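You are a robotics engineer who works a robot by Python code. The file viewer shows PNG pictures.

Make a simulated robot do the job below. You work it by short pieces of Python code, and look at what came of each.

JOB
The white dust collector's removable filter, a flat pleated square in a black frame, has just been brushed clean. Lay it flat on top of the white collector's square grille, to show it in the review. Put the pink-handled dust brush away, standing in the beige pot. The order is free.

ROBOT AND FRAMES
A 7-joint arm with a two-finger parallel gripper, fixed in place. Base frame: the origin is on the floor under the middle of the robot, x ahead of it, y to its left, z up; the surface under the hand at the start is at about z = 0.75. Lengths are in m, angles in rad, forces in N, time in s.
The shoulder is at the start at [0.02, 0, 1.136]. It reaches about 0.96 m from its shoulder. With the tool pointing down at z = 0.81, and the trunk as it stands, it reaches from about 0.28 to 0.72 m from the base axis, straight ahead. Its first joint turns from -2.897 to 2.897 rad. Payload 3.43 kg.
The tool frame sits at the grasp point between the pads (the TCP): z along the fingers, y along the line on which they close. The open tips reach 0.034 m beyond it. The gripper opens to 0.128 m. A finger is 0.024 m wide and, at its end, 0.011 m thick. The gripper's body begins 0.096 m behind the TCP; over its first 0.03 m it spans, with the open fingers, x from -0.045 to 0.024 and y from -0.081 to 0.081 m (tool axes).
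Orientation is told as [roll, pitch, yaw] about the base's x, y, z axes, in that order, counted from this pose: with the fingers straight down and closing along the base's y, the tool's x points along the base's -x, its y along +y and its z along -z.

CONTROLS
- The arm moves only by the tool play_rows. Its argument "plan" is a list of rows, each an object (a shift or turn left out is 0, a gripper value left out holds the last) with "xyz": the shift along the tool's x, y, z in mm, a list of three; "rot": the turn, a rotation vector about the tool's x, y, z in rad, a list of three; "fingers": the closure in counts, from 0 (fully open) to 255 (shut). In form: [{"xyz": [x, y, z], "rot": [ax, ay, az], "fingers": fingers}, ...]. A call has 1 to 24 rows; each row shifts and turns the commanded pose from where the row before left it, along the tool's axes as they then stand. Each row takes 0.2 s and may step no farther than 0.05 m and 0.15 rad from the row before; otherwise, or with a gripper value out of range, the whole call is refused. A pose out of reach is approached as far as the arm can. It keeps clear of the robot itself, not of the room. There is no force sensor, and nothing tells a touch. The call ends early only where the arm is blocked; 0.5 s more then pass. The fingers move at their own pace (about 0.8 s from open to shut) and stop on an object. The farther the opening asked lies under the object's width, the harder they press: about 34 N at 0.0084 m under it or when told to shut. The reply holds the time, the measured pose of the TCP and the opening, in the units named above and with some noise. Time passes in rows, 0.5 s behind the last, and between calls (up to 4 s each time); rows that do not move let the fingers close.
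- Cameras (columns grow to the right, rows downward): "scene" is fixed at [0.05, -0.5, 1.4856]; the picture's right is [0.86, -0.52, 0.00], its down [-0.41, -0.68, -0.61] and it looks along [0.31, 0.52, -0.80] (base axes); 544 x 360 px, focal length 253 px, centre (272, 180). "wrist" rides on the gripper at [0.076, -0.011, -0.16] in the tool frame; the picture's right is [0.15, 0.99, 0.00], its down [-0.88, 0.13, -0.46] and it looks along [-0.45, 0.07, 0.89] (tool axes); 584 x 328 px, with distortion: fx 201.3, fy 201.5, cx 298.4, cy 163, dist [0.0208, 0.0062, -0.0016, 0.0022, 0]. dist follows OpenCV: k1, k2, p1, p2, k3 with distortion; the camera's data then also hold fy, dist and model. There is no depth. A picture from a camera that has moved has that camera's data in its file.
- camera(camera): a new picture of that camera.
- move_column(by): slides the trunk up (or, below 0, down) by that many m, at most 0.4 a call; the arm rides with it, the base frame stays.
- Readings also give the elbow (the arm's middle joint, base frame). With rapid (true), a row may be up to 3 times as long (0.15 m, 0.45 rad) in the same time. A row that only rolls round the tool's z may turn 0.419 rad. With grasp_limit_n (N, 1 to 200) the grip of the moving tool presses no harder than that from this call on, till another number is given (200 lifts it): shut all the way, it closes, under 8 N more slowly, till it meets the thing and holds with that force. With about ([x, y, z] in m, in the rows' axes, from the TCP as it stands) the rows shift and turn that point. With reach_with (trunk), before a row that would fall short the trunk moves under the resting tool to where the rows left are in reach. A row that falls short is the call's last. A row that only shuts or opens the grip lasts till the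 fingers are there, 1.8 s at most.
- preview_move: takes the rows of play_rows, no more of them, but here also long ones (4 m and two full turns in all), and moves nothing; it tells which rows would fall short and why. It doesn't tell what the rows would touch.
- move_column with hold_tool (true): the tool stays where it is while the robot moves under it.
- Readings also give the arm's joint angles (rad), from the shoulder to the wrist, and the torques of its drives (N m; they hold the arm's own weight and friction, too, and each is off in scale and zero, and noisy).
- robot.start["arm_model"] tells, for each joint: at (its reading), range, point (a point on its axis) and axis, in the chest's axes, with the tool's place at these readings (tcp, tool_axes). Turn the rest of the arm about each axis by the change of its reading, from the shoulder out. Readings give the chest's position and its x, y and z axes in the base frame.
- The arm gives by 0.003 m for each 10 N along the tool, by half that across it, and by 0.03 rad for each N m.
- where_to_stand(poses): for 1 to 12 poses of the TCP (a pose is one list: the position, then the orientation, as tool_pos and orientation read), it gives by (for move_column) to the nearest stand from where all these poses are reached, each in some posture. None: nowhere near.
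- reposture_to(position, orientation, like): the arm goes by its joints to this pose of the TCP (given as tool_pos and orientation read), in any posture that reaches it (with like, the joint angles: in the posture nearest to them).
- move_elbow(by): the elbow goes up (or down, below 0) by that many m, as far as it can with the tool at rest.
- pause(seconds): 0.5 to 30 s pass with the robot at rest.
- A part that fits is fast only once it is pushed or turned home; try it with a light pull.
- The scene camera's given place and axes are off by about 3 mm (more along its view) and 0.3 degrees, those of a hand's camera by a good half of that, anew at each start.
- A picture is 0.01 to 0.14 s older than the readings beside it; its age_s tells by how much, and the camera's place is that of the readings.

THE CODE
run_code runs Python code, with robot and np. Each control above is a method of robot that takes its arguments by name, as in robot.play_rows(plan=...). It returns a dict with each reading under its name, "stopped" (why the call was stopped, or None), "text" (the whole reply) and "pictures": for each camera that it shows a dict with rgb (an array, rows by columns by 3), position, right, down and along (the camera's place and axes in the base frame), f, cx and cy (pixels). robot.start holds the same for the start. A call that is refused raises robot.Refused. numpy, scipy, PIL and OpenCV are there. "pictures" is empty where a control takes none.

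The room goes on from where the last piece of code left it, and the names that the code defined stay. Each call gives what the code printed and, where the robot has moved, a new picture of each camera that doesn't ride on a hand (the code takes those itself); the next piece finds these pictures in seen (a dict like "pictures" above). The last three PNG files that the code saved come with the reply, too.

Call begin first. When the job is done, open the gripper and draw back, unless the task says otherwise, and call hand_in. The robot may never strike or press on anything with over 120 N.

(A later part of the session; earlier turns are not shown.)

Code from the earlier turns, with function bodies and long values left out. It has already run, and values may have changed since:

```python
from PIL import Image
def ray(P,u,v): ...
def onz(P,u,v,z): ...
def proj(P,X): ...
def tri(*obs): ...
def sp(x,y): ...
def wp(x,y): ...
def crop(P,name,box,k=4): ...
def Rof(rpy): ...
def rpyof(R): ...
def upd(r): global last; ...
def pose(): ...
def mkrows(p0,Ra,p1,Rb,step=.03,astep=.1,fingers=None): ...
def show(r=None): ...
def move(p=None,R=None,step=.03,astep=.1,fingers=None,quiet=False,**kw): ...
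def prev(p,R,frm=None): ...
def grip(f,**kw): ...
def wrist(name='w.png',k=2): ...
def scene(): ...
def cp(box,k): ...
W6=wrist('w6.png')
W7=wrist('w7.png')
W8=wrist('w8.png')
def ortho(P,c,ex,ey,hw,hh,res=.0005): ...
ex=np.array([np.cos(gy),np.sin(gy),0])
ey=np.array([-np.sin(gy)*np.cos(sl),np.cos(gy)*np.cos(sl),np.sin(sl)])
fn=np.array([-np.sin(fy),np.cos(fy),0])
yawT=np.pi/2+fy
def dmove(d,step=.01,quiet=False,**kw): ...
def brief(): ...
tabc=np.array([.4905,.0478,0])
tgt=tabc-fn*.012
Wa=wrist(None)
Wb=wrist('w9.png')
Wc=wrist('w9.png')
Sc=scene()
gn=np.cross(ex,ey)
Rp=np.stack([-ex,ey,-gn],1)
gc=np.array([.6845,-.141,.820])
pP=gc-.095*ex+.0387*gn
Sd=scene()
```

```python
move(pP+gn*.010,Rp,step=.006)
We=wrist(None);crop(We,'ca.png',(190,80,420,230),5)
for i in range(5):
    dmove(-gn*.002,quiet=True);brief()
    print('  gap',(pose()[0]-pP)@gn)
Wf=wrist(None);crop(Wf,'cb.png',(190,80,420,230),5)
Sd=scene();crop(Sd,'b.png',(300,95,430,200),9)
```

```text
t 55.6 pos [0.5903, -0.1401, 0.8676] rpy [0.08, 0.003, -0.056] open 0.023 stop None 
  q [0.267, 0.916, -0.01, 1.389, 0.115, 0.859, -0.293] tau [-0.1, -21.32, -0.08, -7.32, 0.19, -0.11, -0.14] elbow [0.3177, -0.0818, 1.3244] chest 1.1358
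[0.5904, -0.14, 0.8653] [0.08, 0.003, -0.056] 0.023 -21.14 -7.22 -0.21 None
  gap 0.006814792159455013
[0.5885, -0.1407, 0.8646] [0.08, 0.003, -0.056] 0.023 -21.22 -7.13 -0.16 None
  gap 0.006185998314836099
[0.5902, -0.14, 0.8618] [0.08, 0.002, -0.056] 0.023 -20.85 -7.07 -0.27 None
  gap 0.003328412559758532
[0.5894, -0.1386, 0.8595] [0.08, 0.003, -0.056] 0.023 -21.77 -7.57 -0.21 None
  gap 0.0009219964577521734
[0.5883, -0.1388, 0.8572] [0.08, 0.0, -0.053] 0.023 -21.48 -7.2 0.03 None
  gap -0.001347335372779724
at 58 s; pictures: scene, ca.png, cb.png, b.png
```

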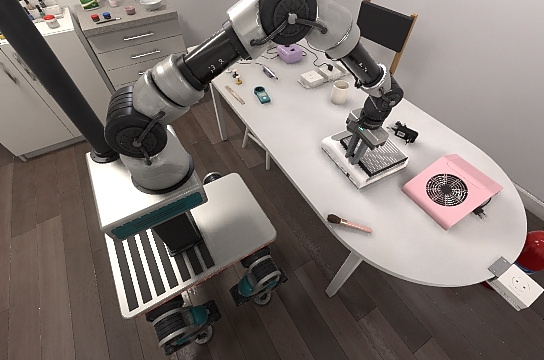

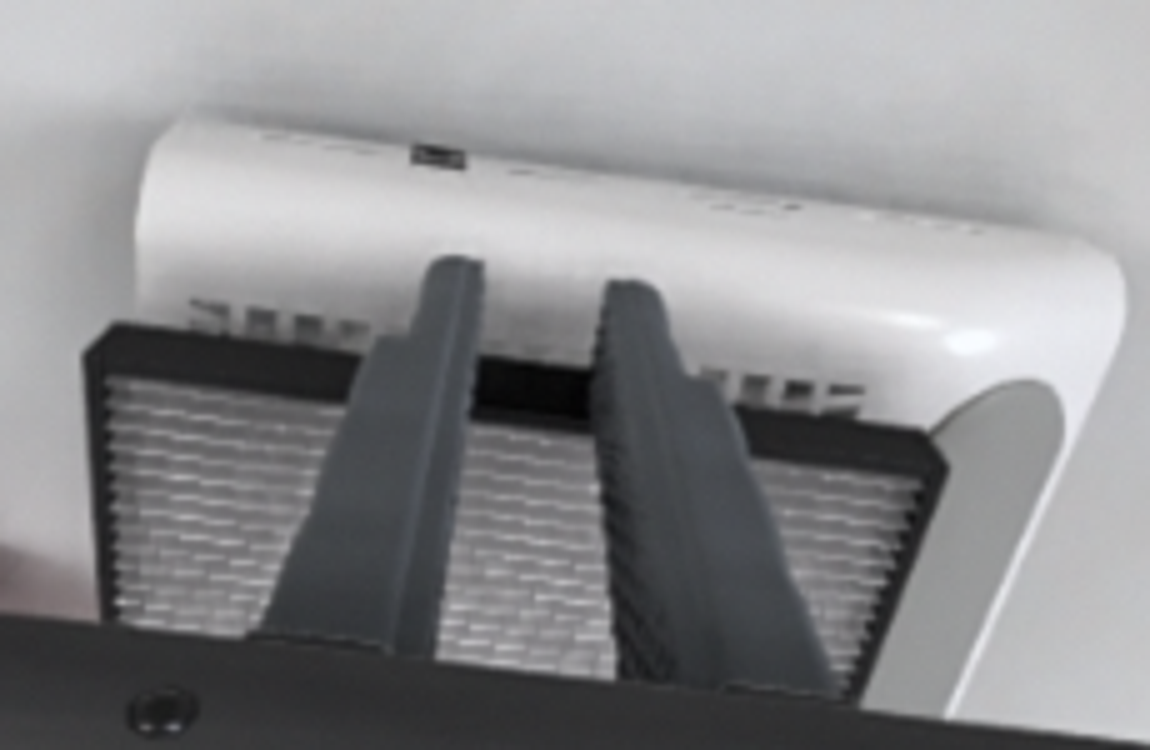

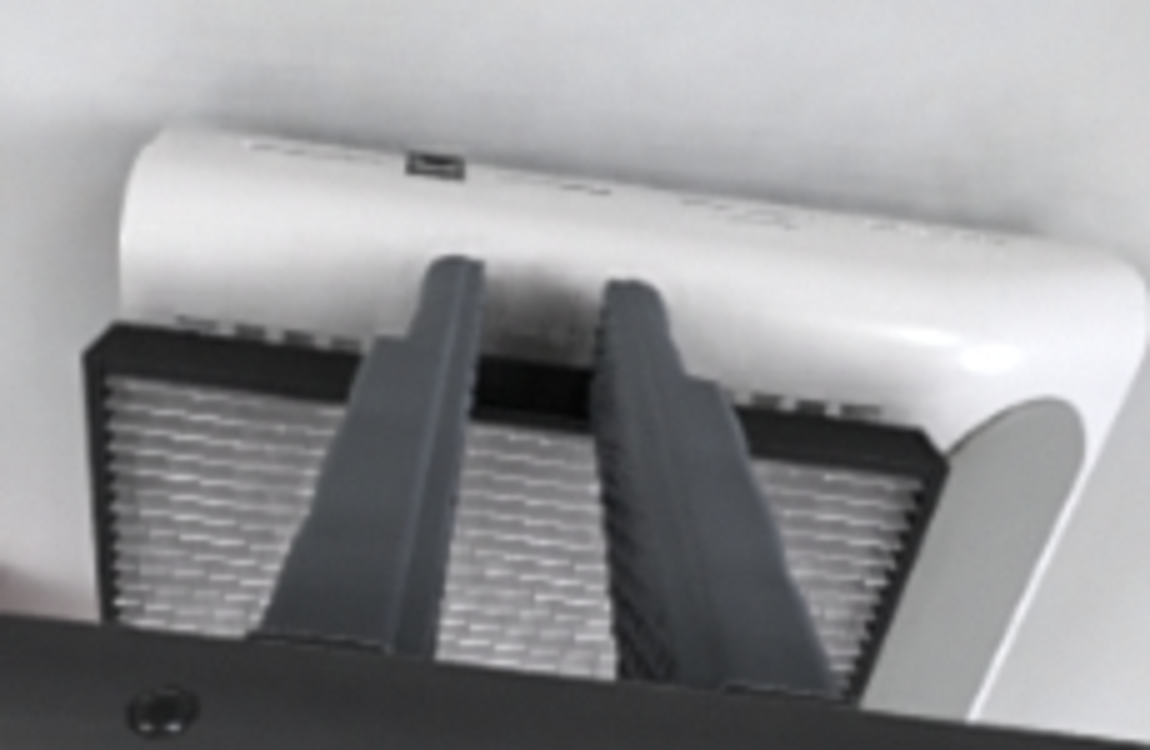

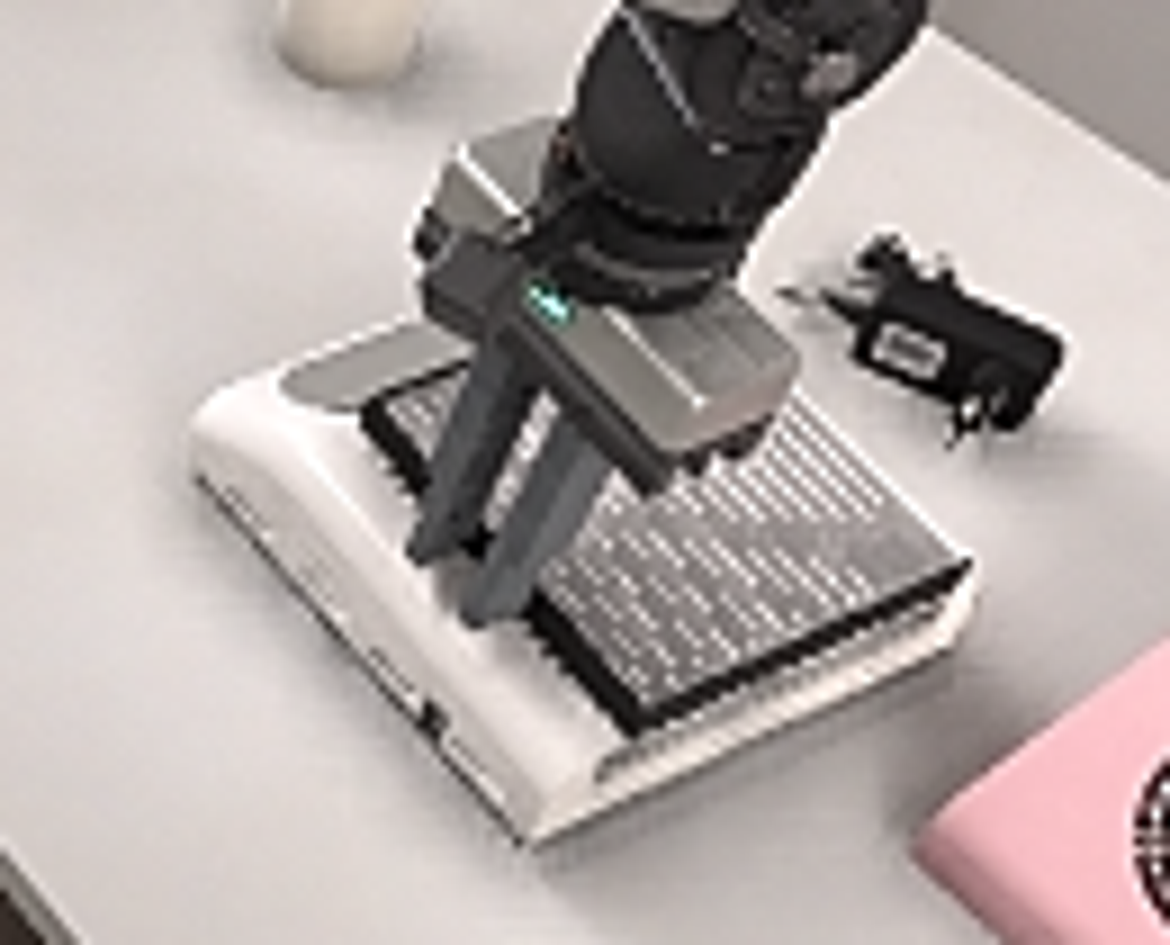

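```python
dmove(-gn*.001-ex*.001,quiet=True);brief()
grip(200);grip(170)
dmove(-ex*.012+gn*.003,step=.004)
dmove([0,0,.08],step=.02)
move([.64,-.12,.98],[0,-.1,0],fingers=0)
Wg=wrist('w9.png')
Sd=scene();crop(Sd,'b.png',(300,95,430,200),9)
```

```text
[0.5886, -0.1389, 0.8585] [0.08, 0.0, -0.053] 0.023 -20.82 -7.03 -0.07 None
t 59.4 pos [0.5892, -0.1395, 0.856] rpy [0.078, 0.0, -0.053] open 0.0279 stop None 
  q [0.267, 0.932, -0.01, 1.398, 0.115, 0.833, -0.293] tau [0.1, -20.51, -0.21, -7.72, 0.21, -0.05, -0.22] elbow [0.3185, -0.081, 1.3237] chest 1.1358
t 60.0 pos [0.5892, -0.1395, 0.8559] rpy [0.078, 0.0, -0.053] open 0.0431 stop None 
  q [0.267, 0.932, -0.01, 1.398, 0.115, 0.833, -0.293] tau [-0.69, -20.88, -0.15, -6.71, 0.21, -0.08, -0.12] elbow [0.3185, -0.0827, 1.3213] chest 1.1358
t 61.2 pos [0.5755, -0.138, 0.8589] rpy [0.078, 0.0, -0.055] open 0.0431 stop None 
  q [0.272, 0.897, -0.007, 1.459, 0.115, 0.805, -0.3] tau [0.09, -21.38, 0.05, -6.47, 0.23, -0.13, -0.18] elbow [0.3088, -0.0825, 1.3321] chest 1.1358
t 62.3 pos [0.576, -0.1385, 0.9382] rpy [0.078, -0.002, -0.055] open 0.0431 stop None 
  q [0.267, 0.764, -0.014, 1.452, 0.106, 0.944, -0.284] tau [-0.7, -20.39, -0.47, -7.89, 0.31, 0.02, -0.08] elbow [0.2859, -0.0757, 1.3667] chest 1.1358
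t 63.5 pos [0.641, -0.1175, 0.9822] rpy [0.002, -0.096, -0.005] open 0.128 stop None 
  q [0.176, 0.796, -0.033, 1.26, 0.052, 0.993, -0.22] tau [-0.05, -19.69, -1.03, -8.46, 0.1, -0.05, -0.25] elbow [0.2986, -0.05, 1.3597] chest 1.1358
at 63 s; pictures: scene, w9.png, b.png
```

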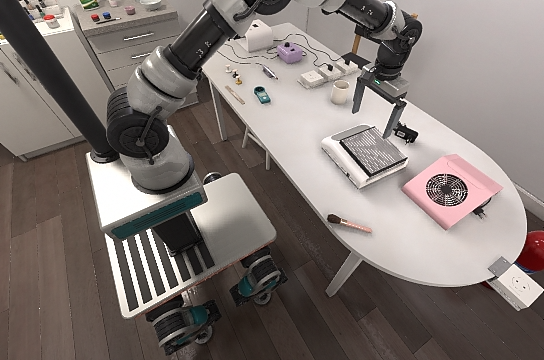

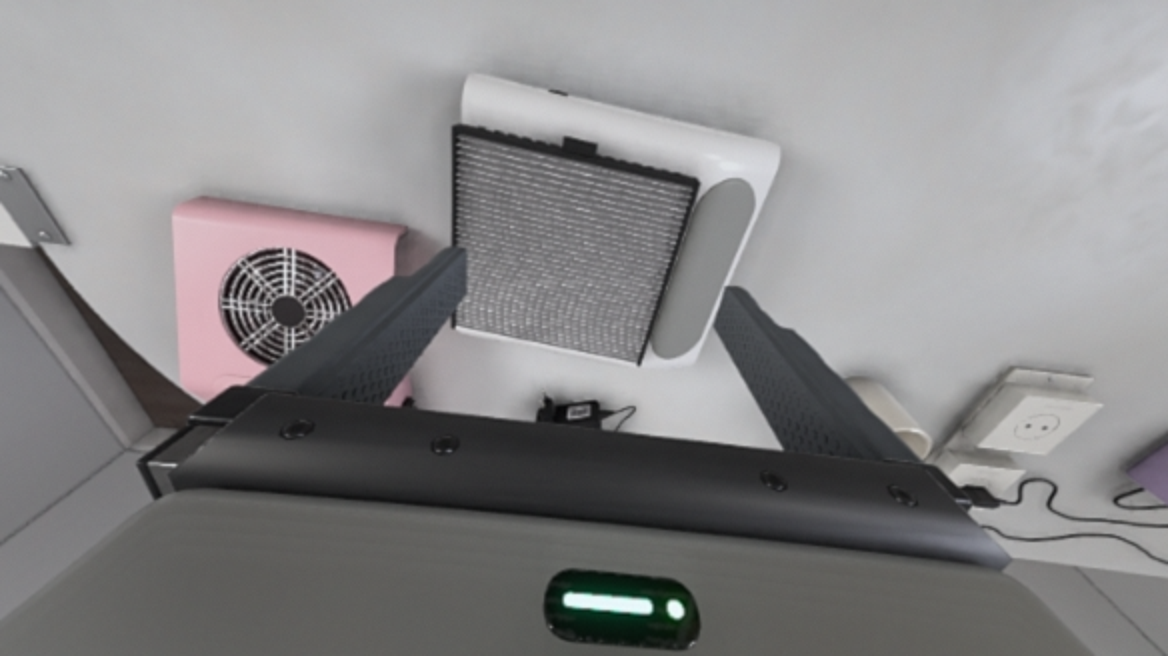

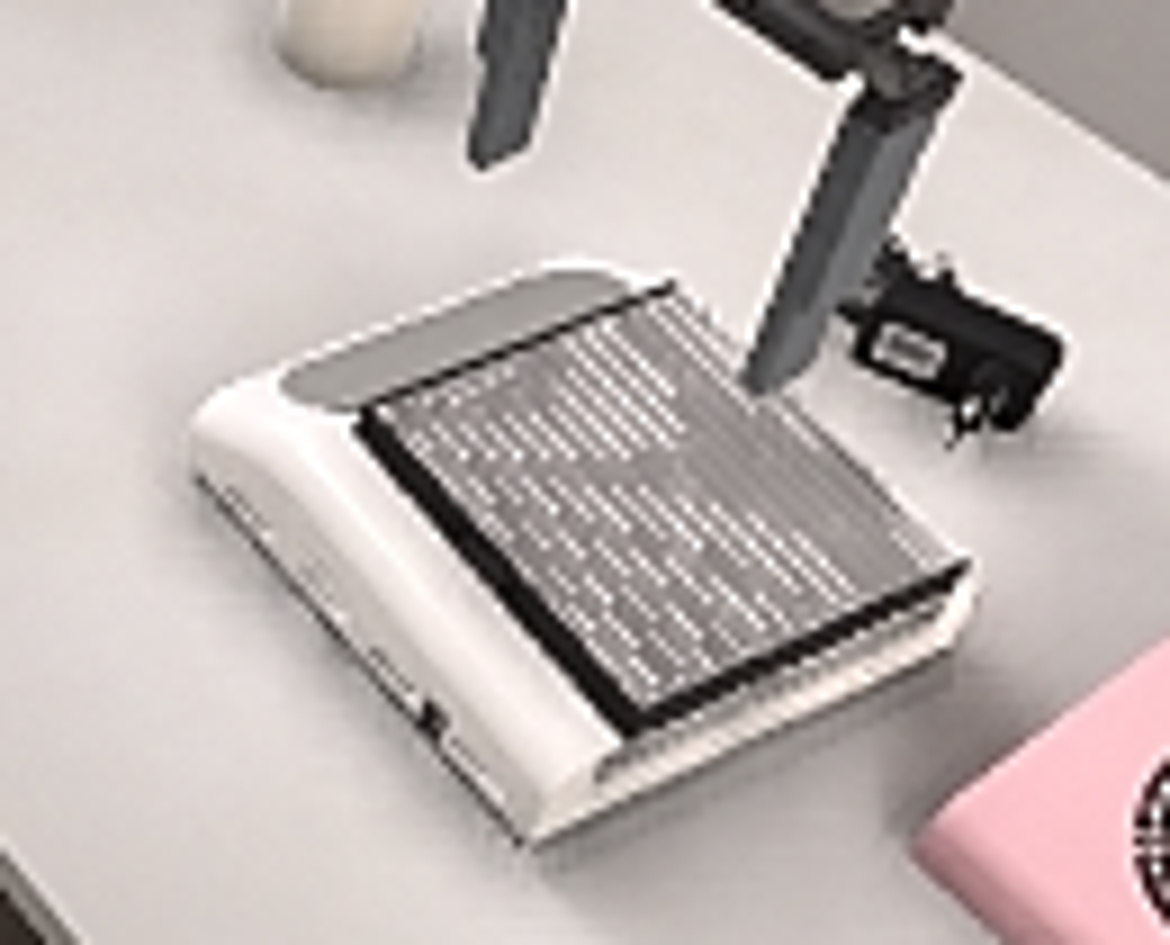

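```python
bE=np.array([.4961,-.3612,.762]);bT=np.array([.404,-.2545,.762]);bF=np.array([.4461,-.3017,.762]);bB=np.array([.4334,-.2873,.762])
h=(bE-bB);h/=np.linalg.norm(h);up=np.array([0,0,1.])
a=np.radians(40)
def frame(x,z): return np.stack([x,np.cross(z,x),z],1)
Rb=frame(h*np.cos(a)+up*np.sin(a),h*np.sin(a)-up*np.cos(a))
tipc=np.array([*(bF-h*.001)[:2],.760])
pb=tipc-Rb[:,2]*.034
print(pb,rpyof(Rb))
pot=np.array([.845,.221,.84]);az=np.arctan2(pot[1],pot[0]-.02);f=np.array([np.cos(az),np.sin(az),0])
Rq=frame(-up*np.cos(a)-f*np.sin(a),-up*np.sin(a)+f*np.cos(a))
pq=pot-Rq[:,2]*.034
print(pq,rpyof(Rq))
print(robot.where_to_stand(poses=[[*map(float,pb),*map(float,rpyof(Rb))],[*map(float,pq),*map(float,rpyof(Rq))],[*map(float,pq+up*.12),*map(float,rpyof(Rq))]])['text'])
move([.50,-.24,.96],[0,0,1.0],fingers=150)
prev([.46,-.29,.92],[0,0,2.27])
prev(pb+up*.06,Rb)
prev(pb,Rb)
```

```text
[ 0.4313 -0.2843  0.786 ] [0.     0.6981 2.2744]
[0.8198 0.2143 0.8619] [ 0.     -0.8727  0.2617]
by: 0.0
t 66.1 pos [0.4998, -0.244, 0.9569] rpy [0.003, -0.003, 0.997] open 0.0529 stop None 
  q [0.599, 0.649, 0.176, 1.614, -0.133, 0.892, -1.372] tau [-0.48, -18.3, 0.95, -7.12, 0.07, -0.05, -0.16] elbow [0.2267, -0.1344, 1.4] chest 1.1358
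every row is in reach
every row is in reach
every row is in reach
at 66 s; pictures: scene
```

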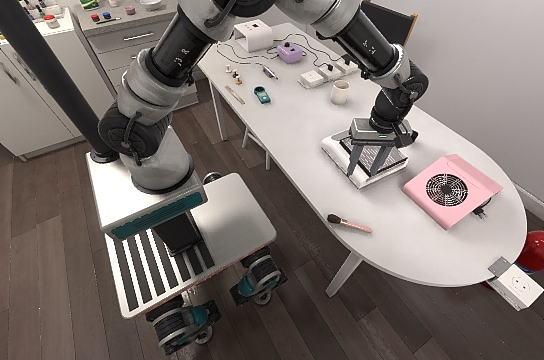

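```python
move([.45,-.28,.92],[0,.25,2.27])
move(pb+up*.06,Rb,astep=.07)
move(pb+up*.03,Rb,step=.01)
Wh=wrist('w9.png');crop(Wh,'cb.png',(220,40,380,210),6)
```

```text
t 69.1 pos [0.4496, -0.2804, 0.9213] rpy [0.002, 0.25, 2.276] open 0.0529 stop None 
  q [0.805, 0.569, 0.328, 1.963, -0.599, 0.461, -2.306] tau [0.11, -15.61, 1.34, -6.41, 0.2, -0.29, -0.22] elbow [0.1821, -0.1511, 1.4203] chest 1.1358
t 71.0 pos [0.4314, -0.2835, 0.845] rpy [-0.007, 0.7, 2.268] open 0.0529 stop None 
  q [-0.314, 1.035, -0.871, 2.288, -0.41, -0.574, -1.885] tau [-1.0, -13.84, -5.93, -1.98, 0.71, -0.47, -0.21] elbow [0.3327, 0.0743, 1.2988] chest 1.1361
t 72.0 pos [0.4319, -0.2846, 0.8159] rpy [0.005, 0.704, 2.275] open 0.0529 stop None 
  q [-0.309, 1.131, -0.841, 2.257, -0.346, -0.609, -1.88] tau [0.32, -13.62, -6.08, -2.39, 0.78, -0.36, -0.11] elbow [0.3465, 0.077, 1.2698] chest 1.1361
at 72 s; pictures: scene, w9.png, cb.png
```

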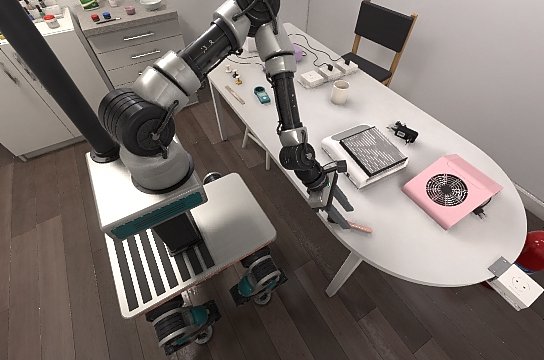

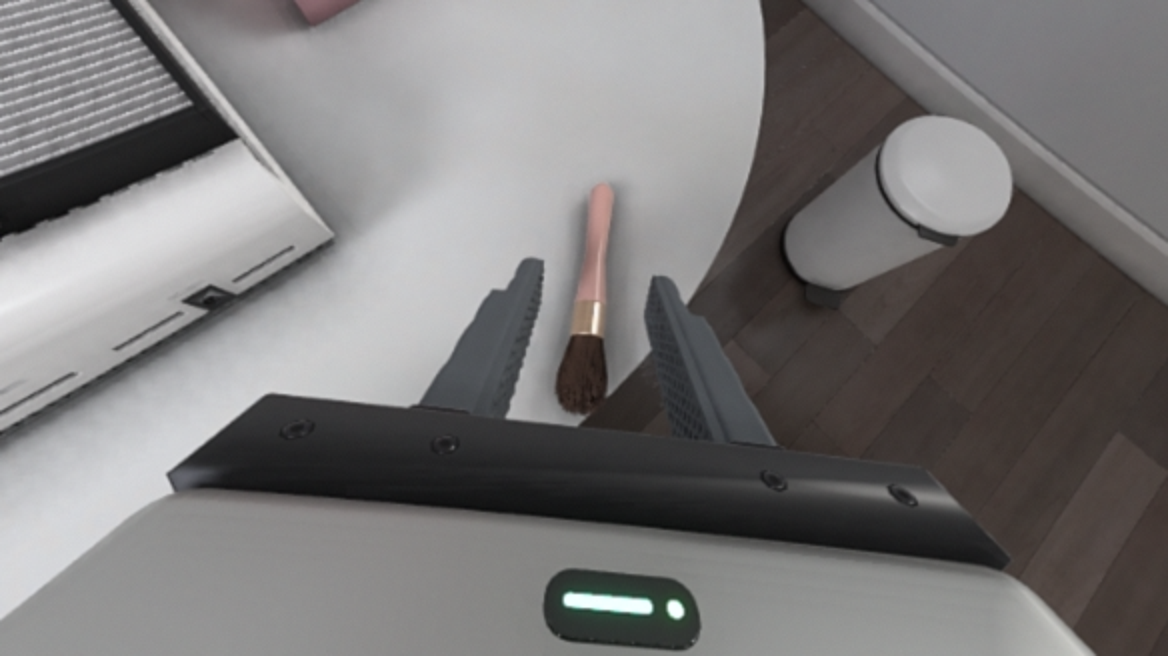

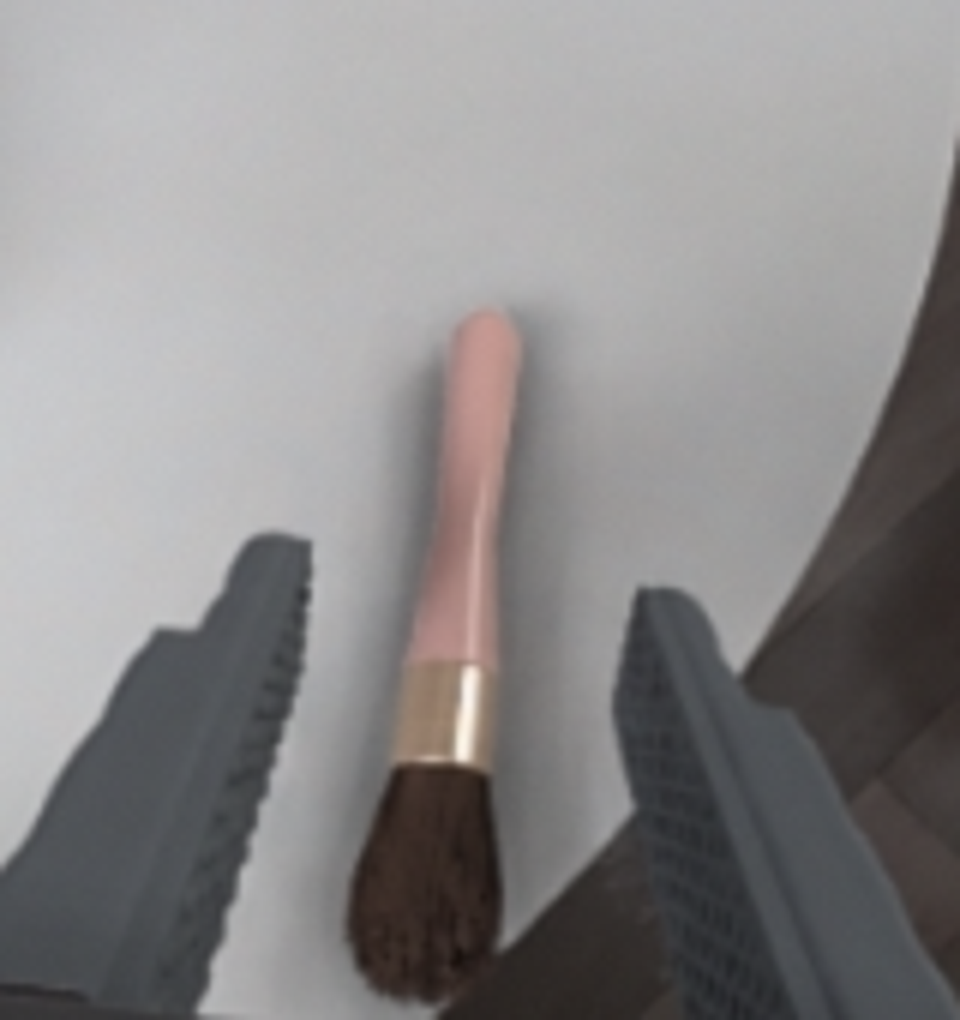

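```python
ch=cp((220,40),6)
print('end',tri((W7,*wp(516,251)),(W8,*wp(561,334)),(Wh,*ch(488,308))))
print('f/h',tri((W7,*wp(599,199)),(W8,*wp(569,226)),(Wh,*ch(450,661))))
print('f/b',tri((W7,*wp(621,184)),(W8,*wp(571,194)),(Wh,*ch(441,765))))
for uv in [(403,665),(498,670),(390,767),(492,775),(447,345),(523,350),(348,900),(503,900)]: print(onz(Wh,*ch(*uv),.760))
move(pb+up*.008,Rb,step=.006)
move(pb+up*.002,Rb,step=.003)
Wi=wrist('w9.png');crop(Wi,'cb.png',(220,40,380,210),6)
```

```text
end (array([ 0.4982, -0.3619,  0.7606]), [0.001, 0.0012, 0.0018])
f/h (array([ 0.4469, -0.3016,  0.7642]), [0.0006, 0.0007, 0.0012])
f/b (array([ 0.434 , -0.2871,  0.7617]), [0.0005, 0.0007, 0.0008])
[ 0.4543 -0.2949  0.76  ]
[ 0.4411 -0.3081  0.76  ]
[ 0.441  -0.2793  0.76  ]
[ 0.4266 -0.2927  0.76  ]
[ 0.499  -0.3485  0.76  ]
[ 0.4879 -0.36    0.76  ]
[ 0.4276 -0.2564  0.76  ]
[ 0.4078 -0.2777  0.76  ]
t 73.2 pos [0.4295, -0.2837, 0.7947] rpy [-0.003, 0.694, 2.27] open 0.0529 stop None 
  q [-0.291, 1.185, -0.813, 2.232, -0.321, -0.634, -1.869] tau [-0.08, -14.21, -6.48, -0.57, 0.69, -0.43, -0.1] elbow [0.3569, 0.077, 1.2479] chest 1.1361
t 74.1 pos [0.4313, -0.2833, 0.7889] rpy [0.006, 0.693, 2.283] open 0.0529 stop None 
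  q [-0.295, 1.206, -0.81, 2.218, -0.311, -0.632, -1.871] tau [-0.88, -14.25, -7.46, -1.55, 0.77, -0.41, -0.2] elbow [0.3586, 0.0774, 1.2412] chest 1.1361
at 74 s; pictures: scene, w9.png, cb.png
```

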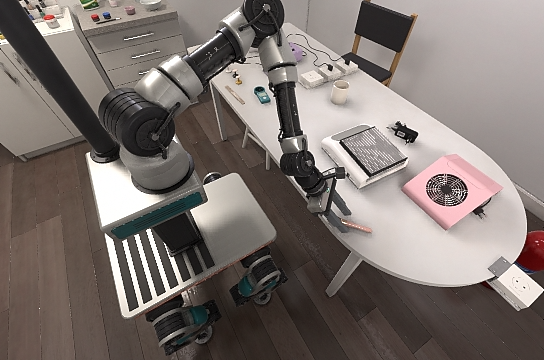

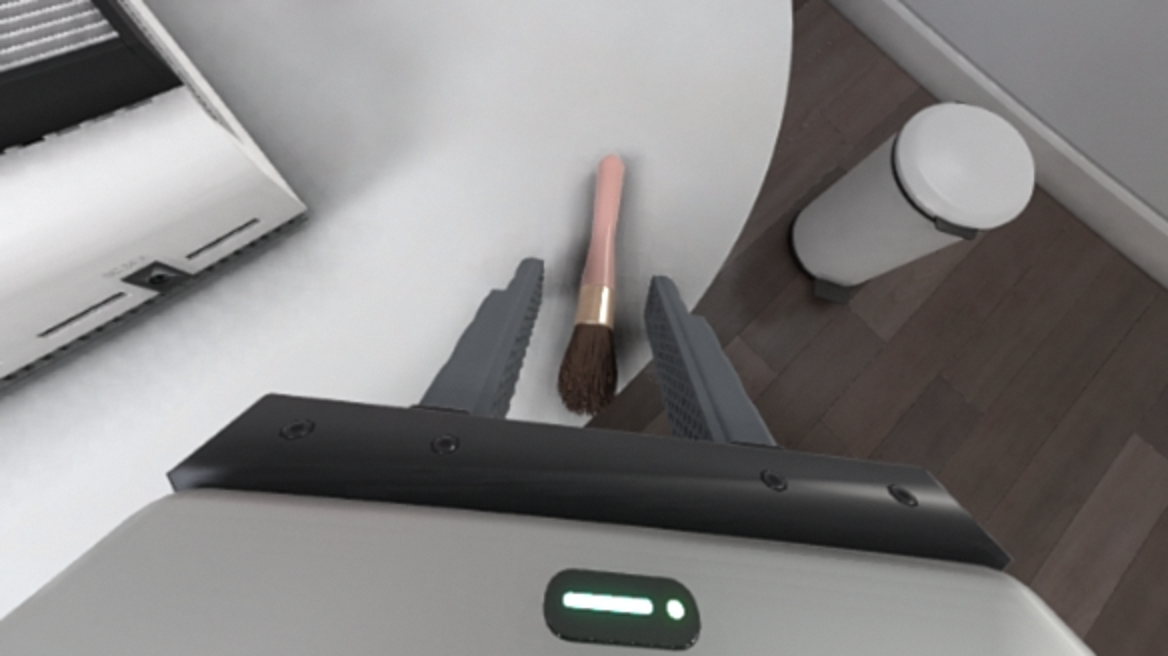

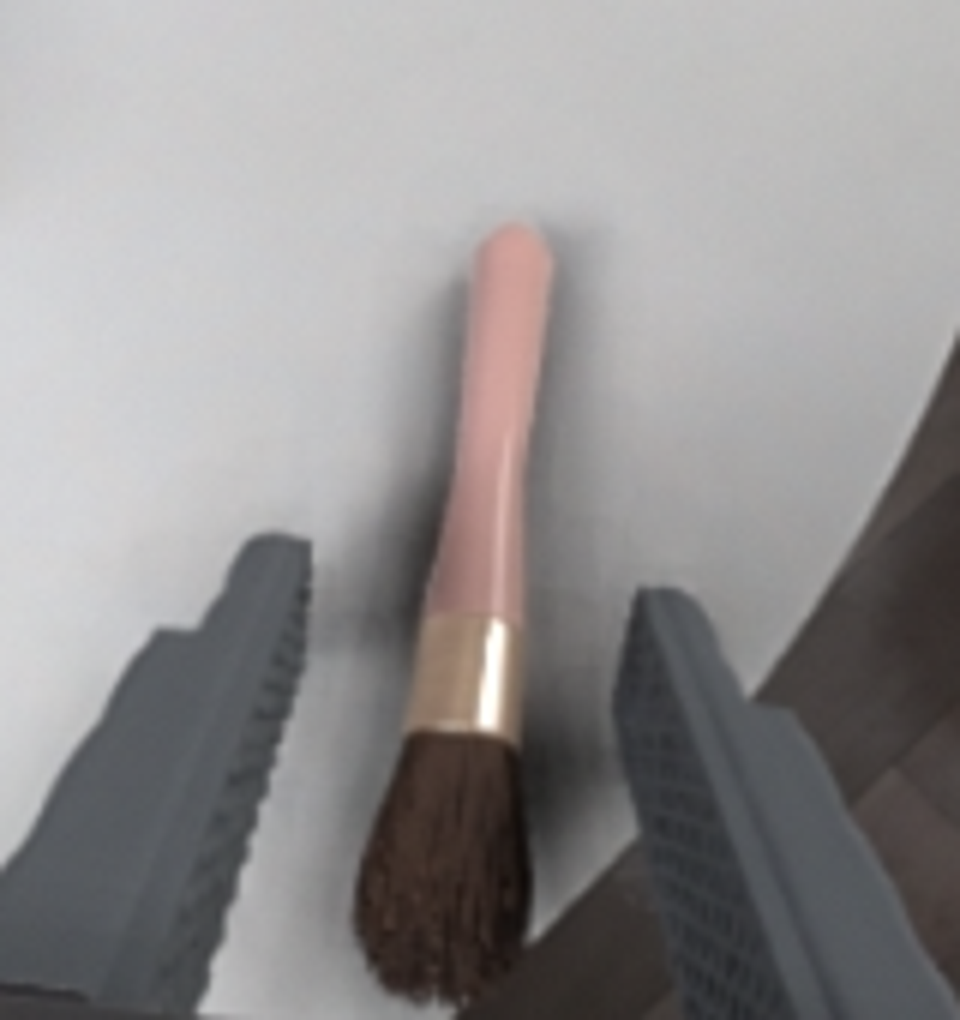

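```python
p,R=pose()
dmove(-up*.0033+h*.003+R[:,1]*.001,step=.003)
grip(200)
grip(255,grasp_limit_n=25)
pgb,Rgb=pose()
Wj=wrist(None);crop(Wj,'ca.png',(220,40,380,210),6)
dmove(up*.04,step=.008)
Wk=wrist(None);crop(Wk,'cb.png',(220,40,380,210),6)
Sd=scene();crop(Sd,'b.png',(290,160,400,260),9)
```

```text
t 74.9 pos [0.4333, -0.2879, 0.7846] rpy [0.007, 0.694, 2.284] open 0.0529 stop None 
  q [-0.284, 1.22, -0.806, 2.203, -0.309, -0.634, -1.871] tau [-0.18, -14.75, -6.64, -1.63, 0.63, -0.46, -0.13] elbow [0.3582, 0.0749, 1.2372] chest 1.1361
t 75.4 pos [0.4331, -0.2878, 0.7845] rpy [0.004, 0.702, 2.282] open 0.0279 stop None 
  q [-0.291, 1.227, -0.808, 2.206, -0.295, -0.644, -1.871] tau [-0.07, -13.67, -7.11, -0.65, 0.82, -0.55, -0.16] elbow [0.3621, 0.0731, 1.2354] chest 1.1361
t 76.7 pos [0.4331, -0.2878, 0.7843] rpy [0.004, 0.701, 2.282] open 0.0179 stop None 
  q [-0.29, 1.229, -0.808, 2.206, -0.295, -0.644, -1.871] tau [-0.08, -15.27, -6.23, -2.05, 0.67, -0.32, -0.26] elbow [0.3621, 0.0731, 1.2354] chest 1.1361
t 78.7 pos [0.434, -0.2863, 0.8254] rpy [0.006, 0.695, 2.283] open 0.0001 stop None 
  q [-0.3, 1.1, -0.852, 2.253, -0.393, -0.588, -1.873] tau [0.28, -14.1, -6.09, -2.56, 0.64, -0.43, -0.06] elbow [0.3436, 0.071, 1.2772] chest 1.1361
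at 79 s; pictures: scene, ca.png, cb.png, b.png
```

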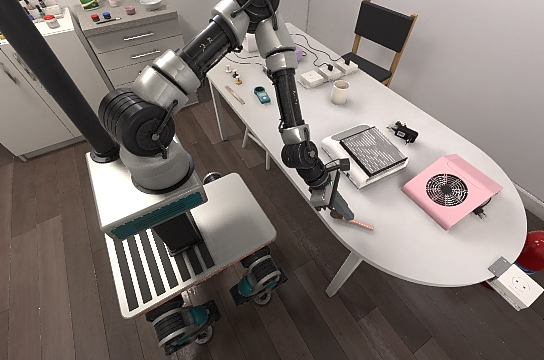

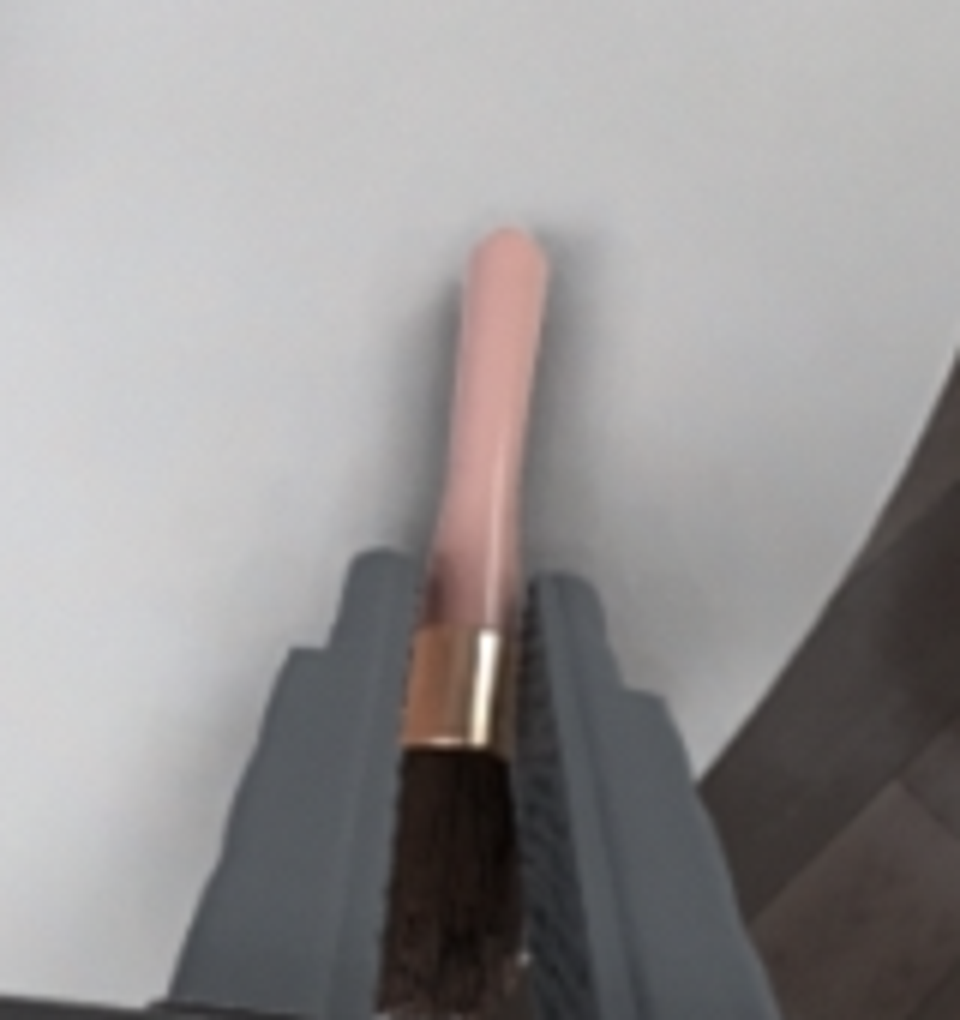

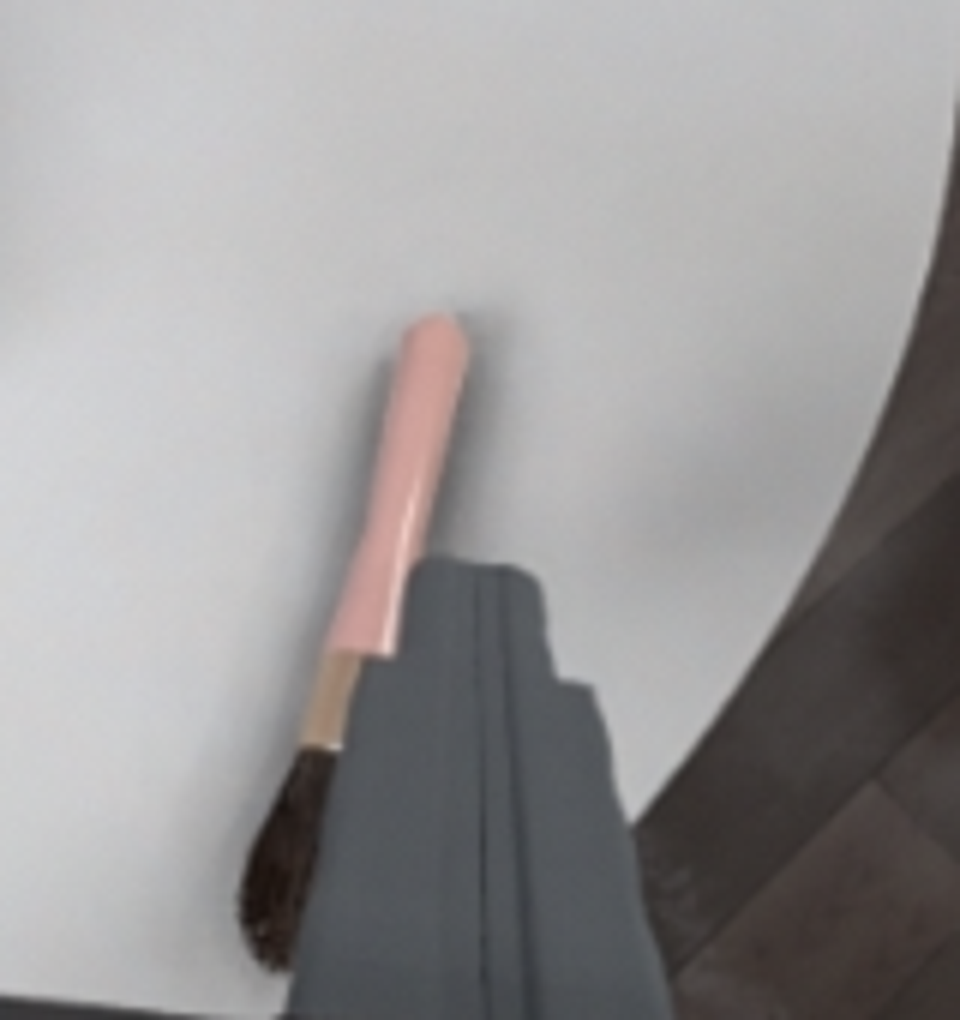

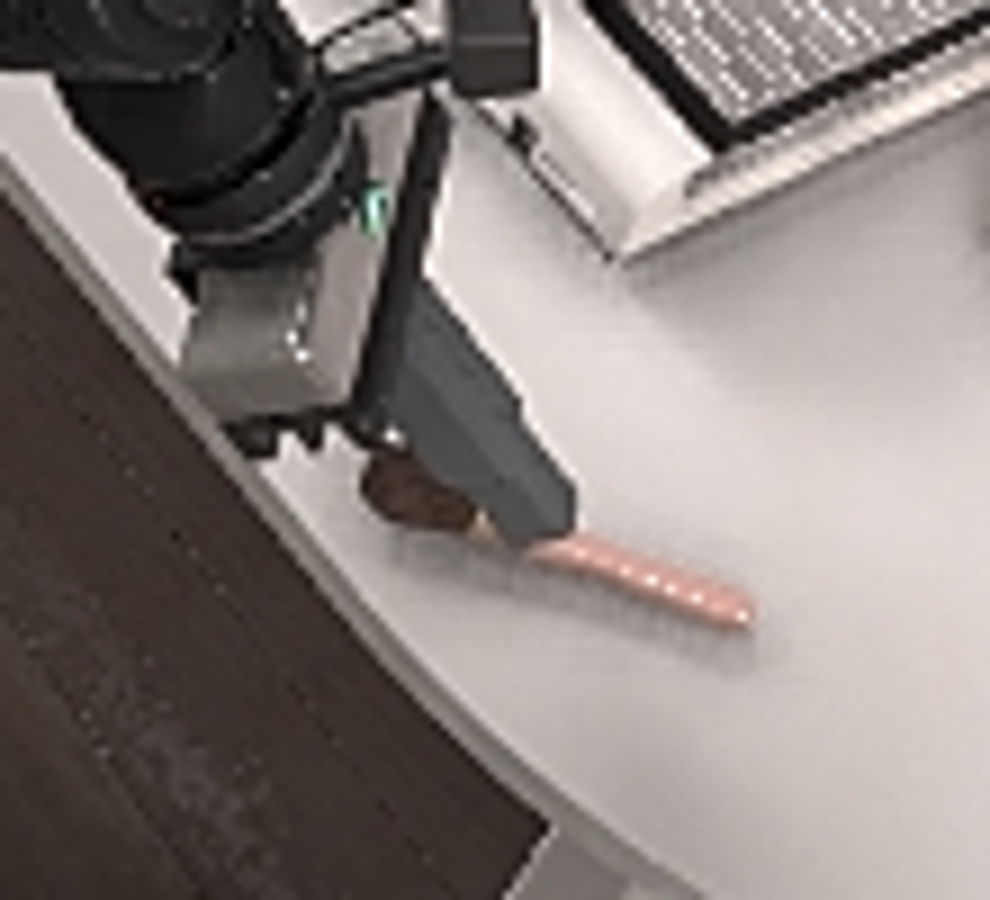

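```python
grip(140)
Wl=wrist(None);crop(Wl,'cb.png',(220,40,380,210),6)
a1=Image.fromarray(W6['rgb'][115:205,175:245]).resize((700,900),Image.BICUBIC)
a2=Image.fromarray(W6['rgb'][130:220,345:415]).resize((700,900),Image.BICUBIC)
im=np.hstack([np.array(a1),np.array(a2)]).astype(float)
Image.fromarray(np.clip(im*1.8,0,255).astype(np.uint8)).save('ca.png')
print(pgb,rpyof(Rgb))
```

```text
t 79.5 pos [0.4341, -0.2859, 0.8254] rpy [0.004, 0.702, 2.281] open 0.0579 stop None 
  q [-0.305, 1.107, -0.853, 2.257, -0.382, -0.6, -1.874] tau [0.11, -14.32, -7.23, -2.7, 0.71, -0.39, -0.18] elbow [0.3464, 0.0751, 1.2753] chest 1.1361
[ 0.4331 -0.2878  0.7843] [0.004 0.701 2.282]
at 80 s; pictures: scene, cb.png, ca.png
```

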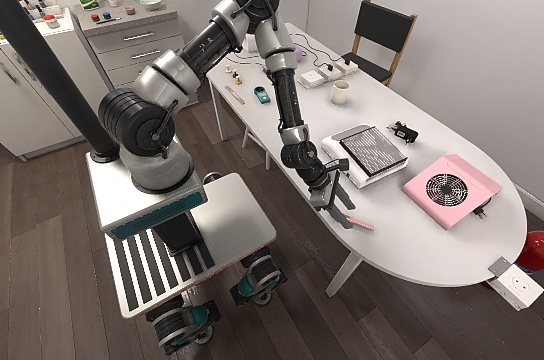

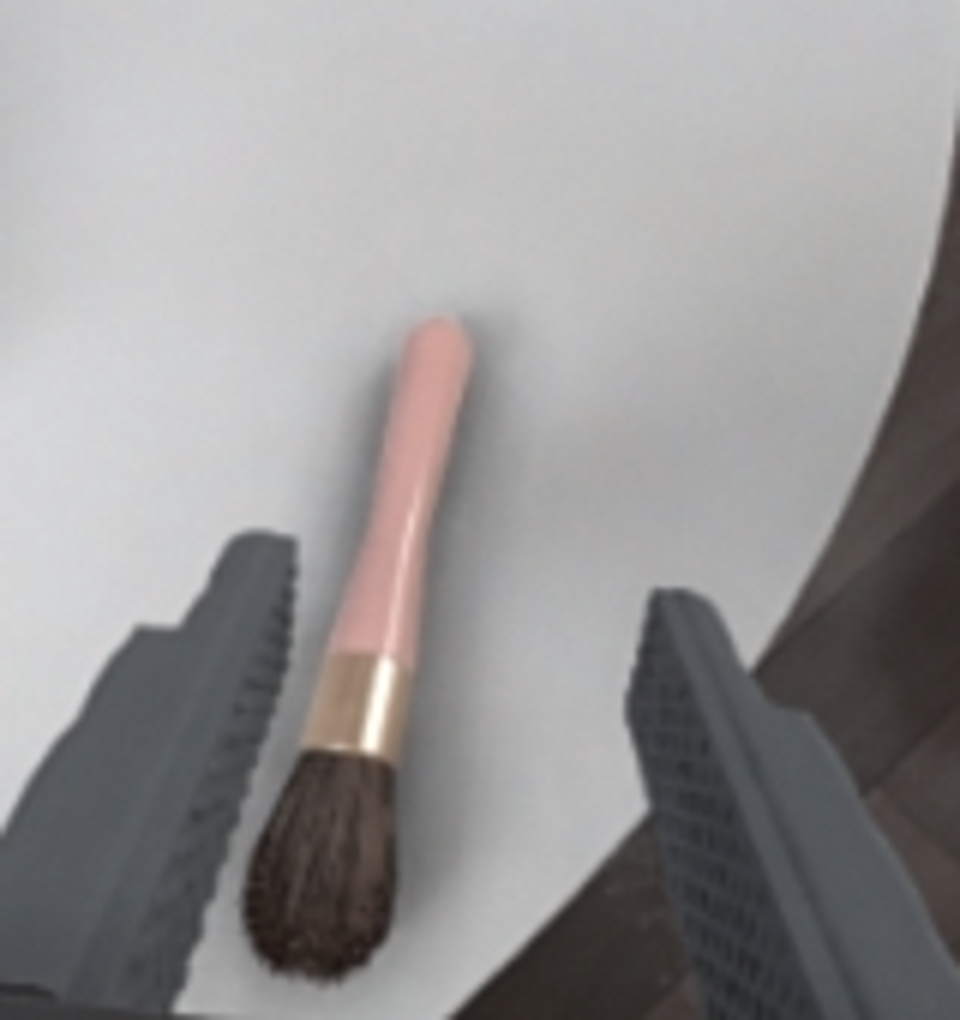

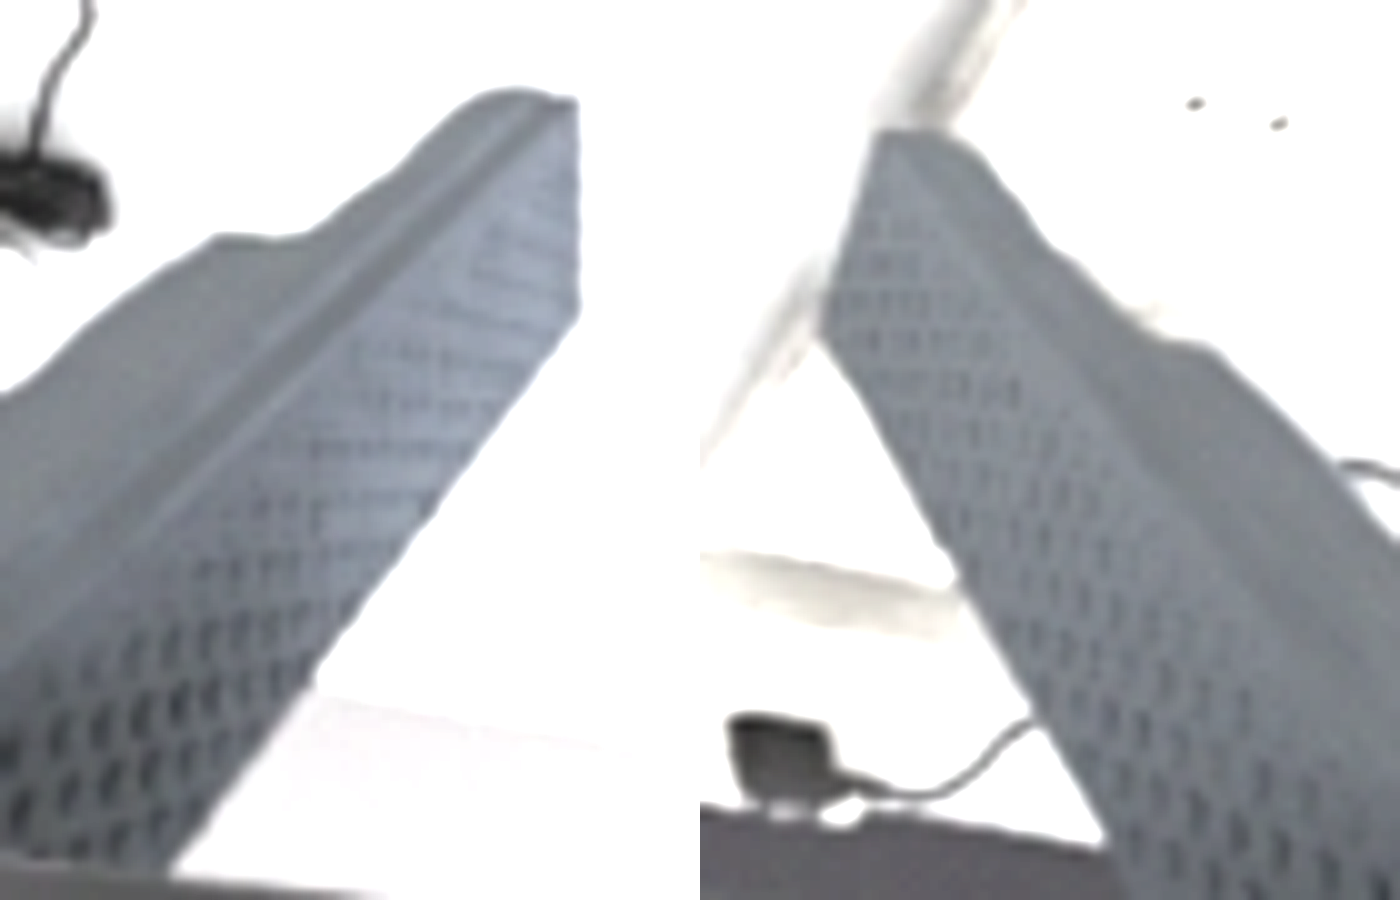

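```python
for uv in [(440,315),(370,655),(348,750),(318,982)]: print(onz(Wl,*ch(*uv),.762))
move(pose()[0]+up*.04,step=.02)
move([.45,-.28,.90],[0,.17,2.2],astep=.06)
move([.448,-.285,.835],[0,.14,2.2],step=.015)
Wm=wrist('w9.png');crop(Wm,'cb.png',(220,30,380,210),6)
```

```text
[ 0.5109 -0.3582  0.762 ]
[ 0.464  -0.2961  0.762 ]
[ 0.4523 -0.2798  0.762 ]
[ 0.4225 -0.2457  0.762 ]
t 80.5 pos [0.4351, -0.2865, 0.867] rpy [0.002, 0.699, 2.283] open 0.0579 stop None 
  q [-0.321, 0.976, -0.901, 2.288, -0.475, -0.531, -1.876] tau [-0.31, -13.61, -6.56, -3.05, 0.58, -0.29, -0.15] elbow [0.3255, 0.0702, 1.3178] chest 1.136
t 82.8 pos [0.4498, -0.2811, 0.8997] rpy [0.003, 0.166, 2.196] open 0.0579 stop None 
  q [0.913, 0.675, 0.464, 1.888, -0.677, 0.578, -2.194] tau [-0.04, -15.31, 2.29, -6.95, 0.08, -0.15, -0.27] elbow [0.1844, -0.184, 1.3948] chest 1.1361
t 84.1 pos [0.4469, -0.2841, 0.8339] rpy [-0.005, 0.146, 2.203] open 0.0579 stop None 
  q [0.869, 0.812, 0.387, 1.859, -0.747, 0.478, -2.155] tau [-0.43, -17.26, 2.13, -6.48, 0.04, -0.18, -0.16] elbow [0.2155, -0.2082, 1.3609] chest 1.1361
at 84 s; pictures: scene, w9.png, cb.png
```

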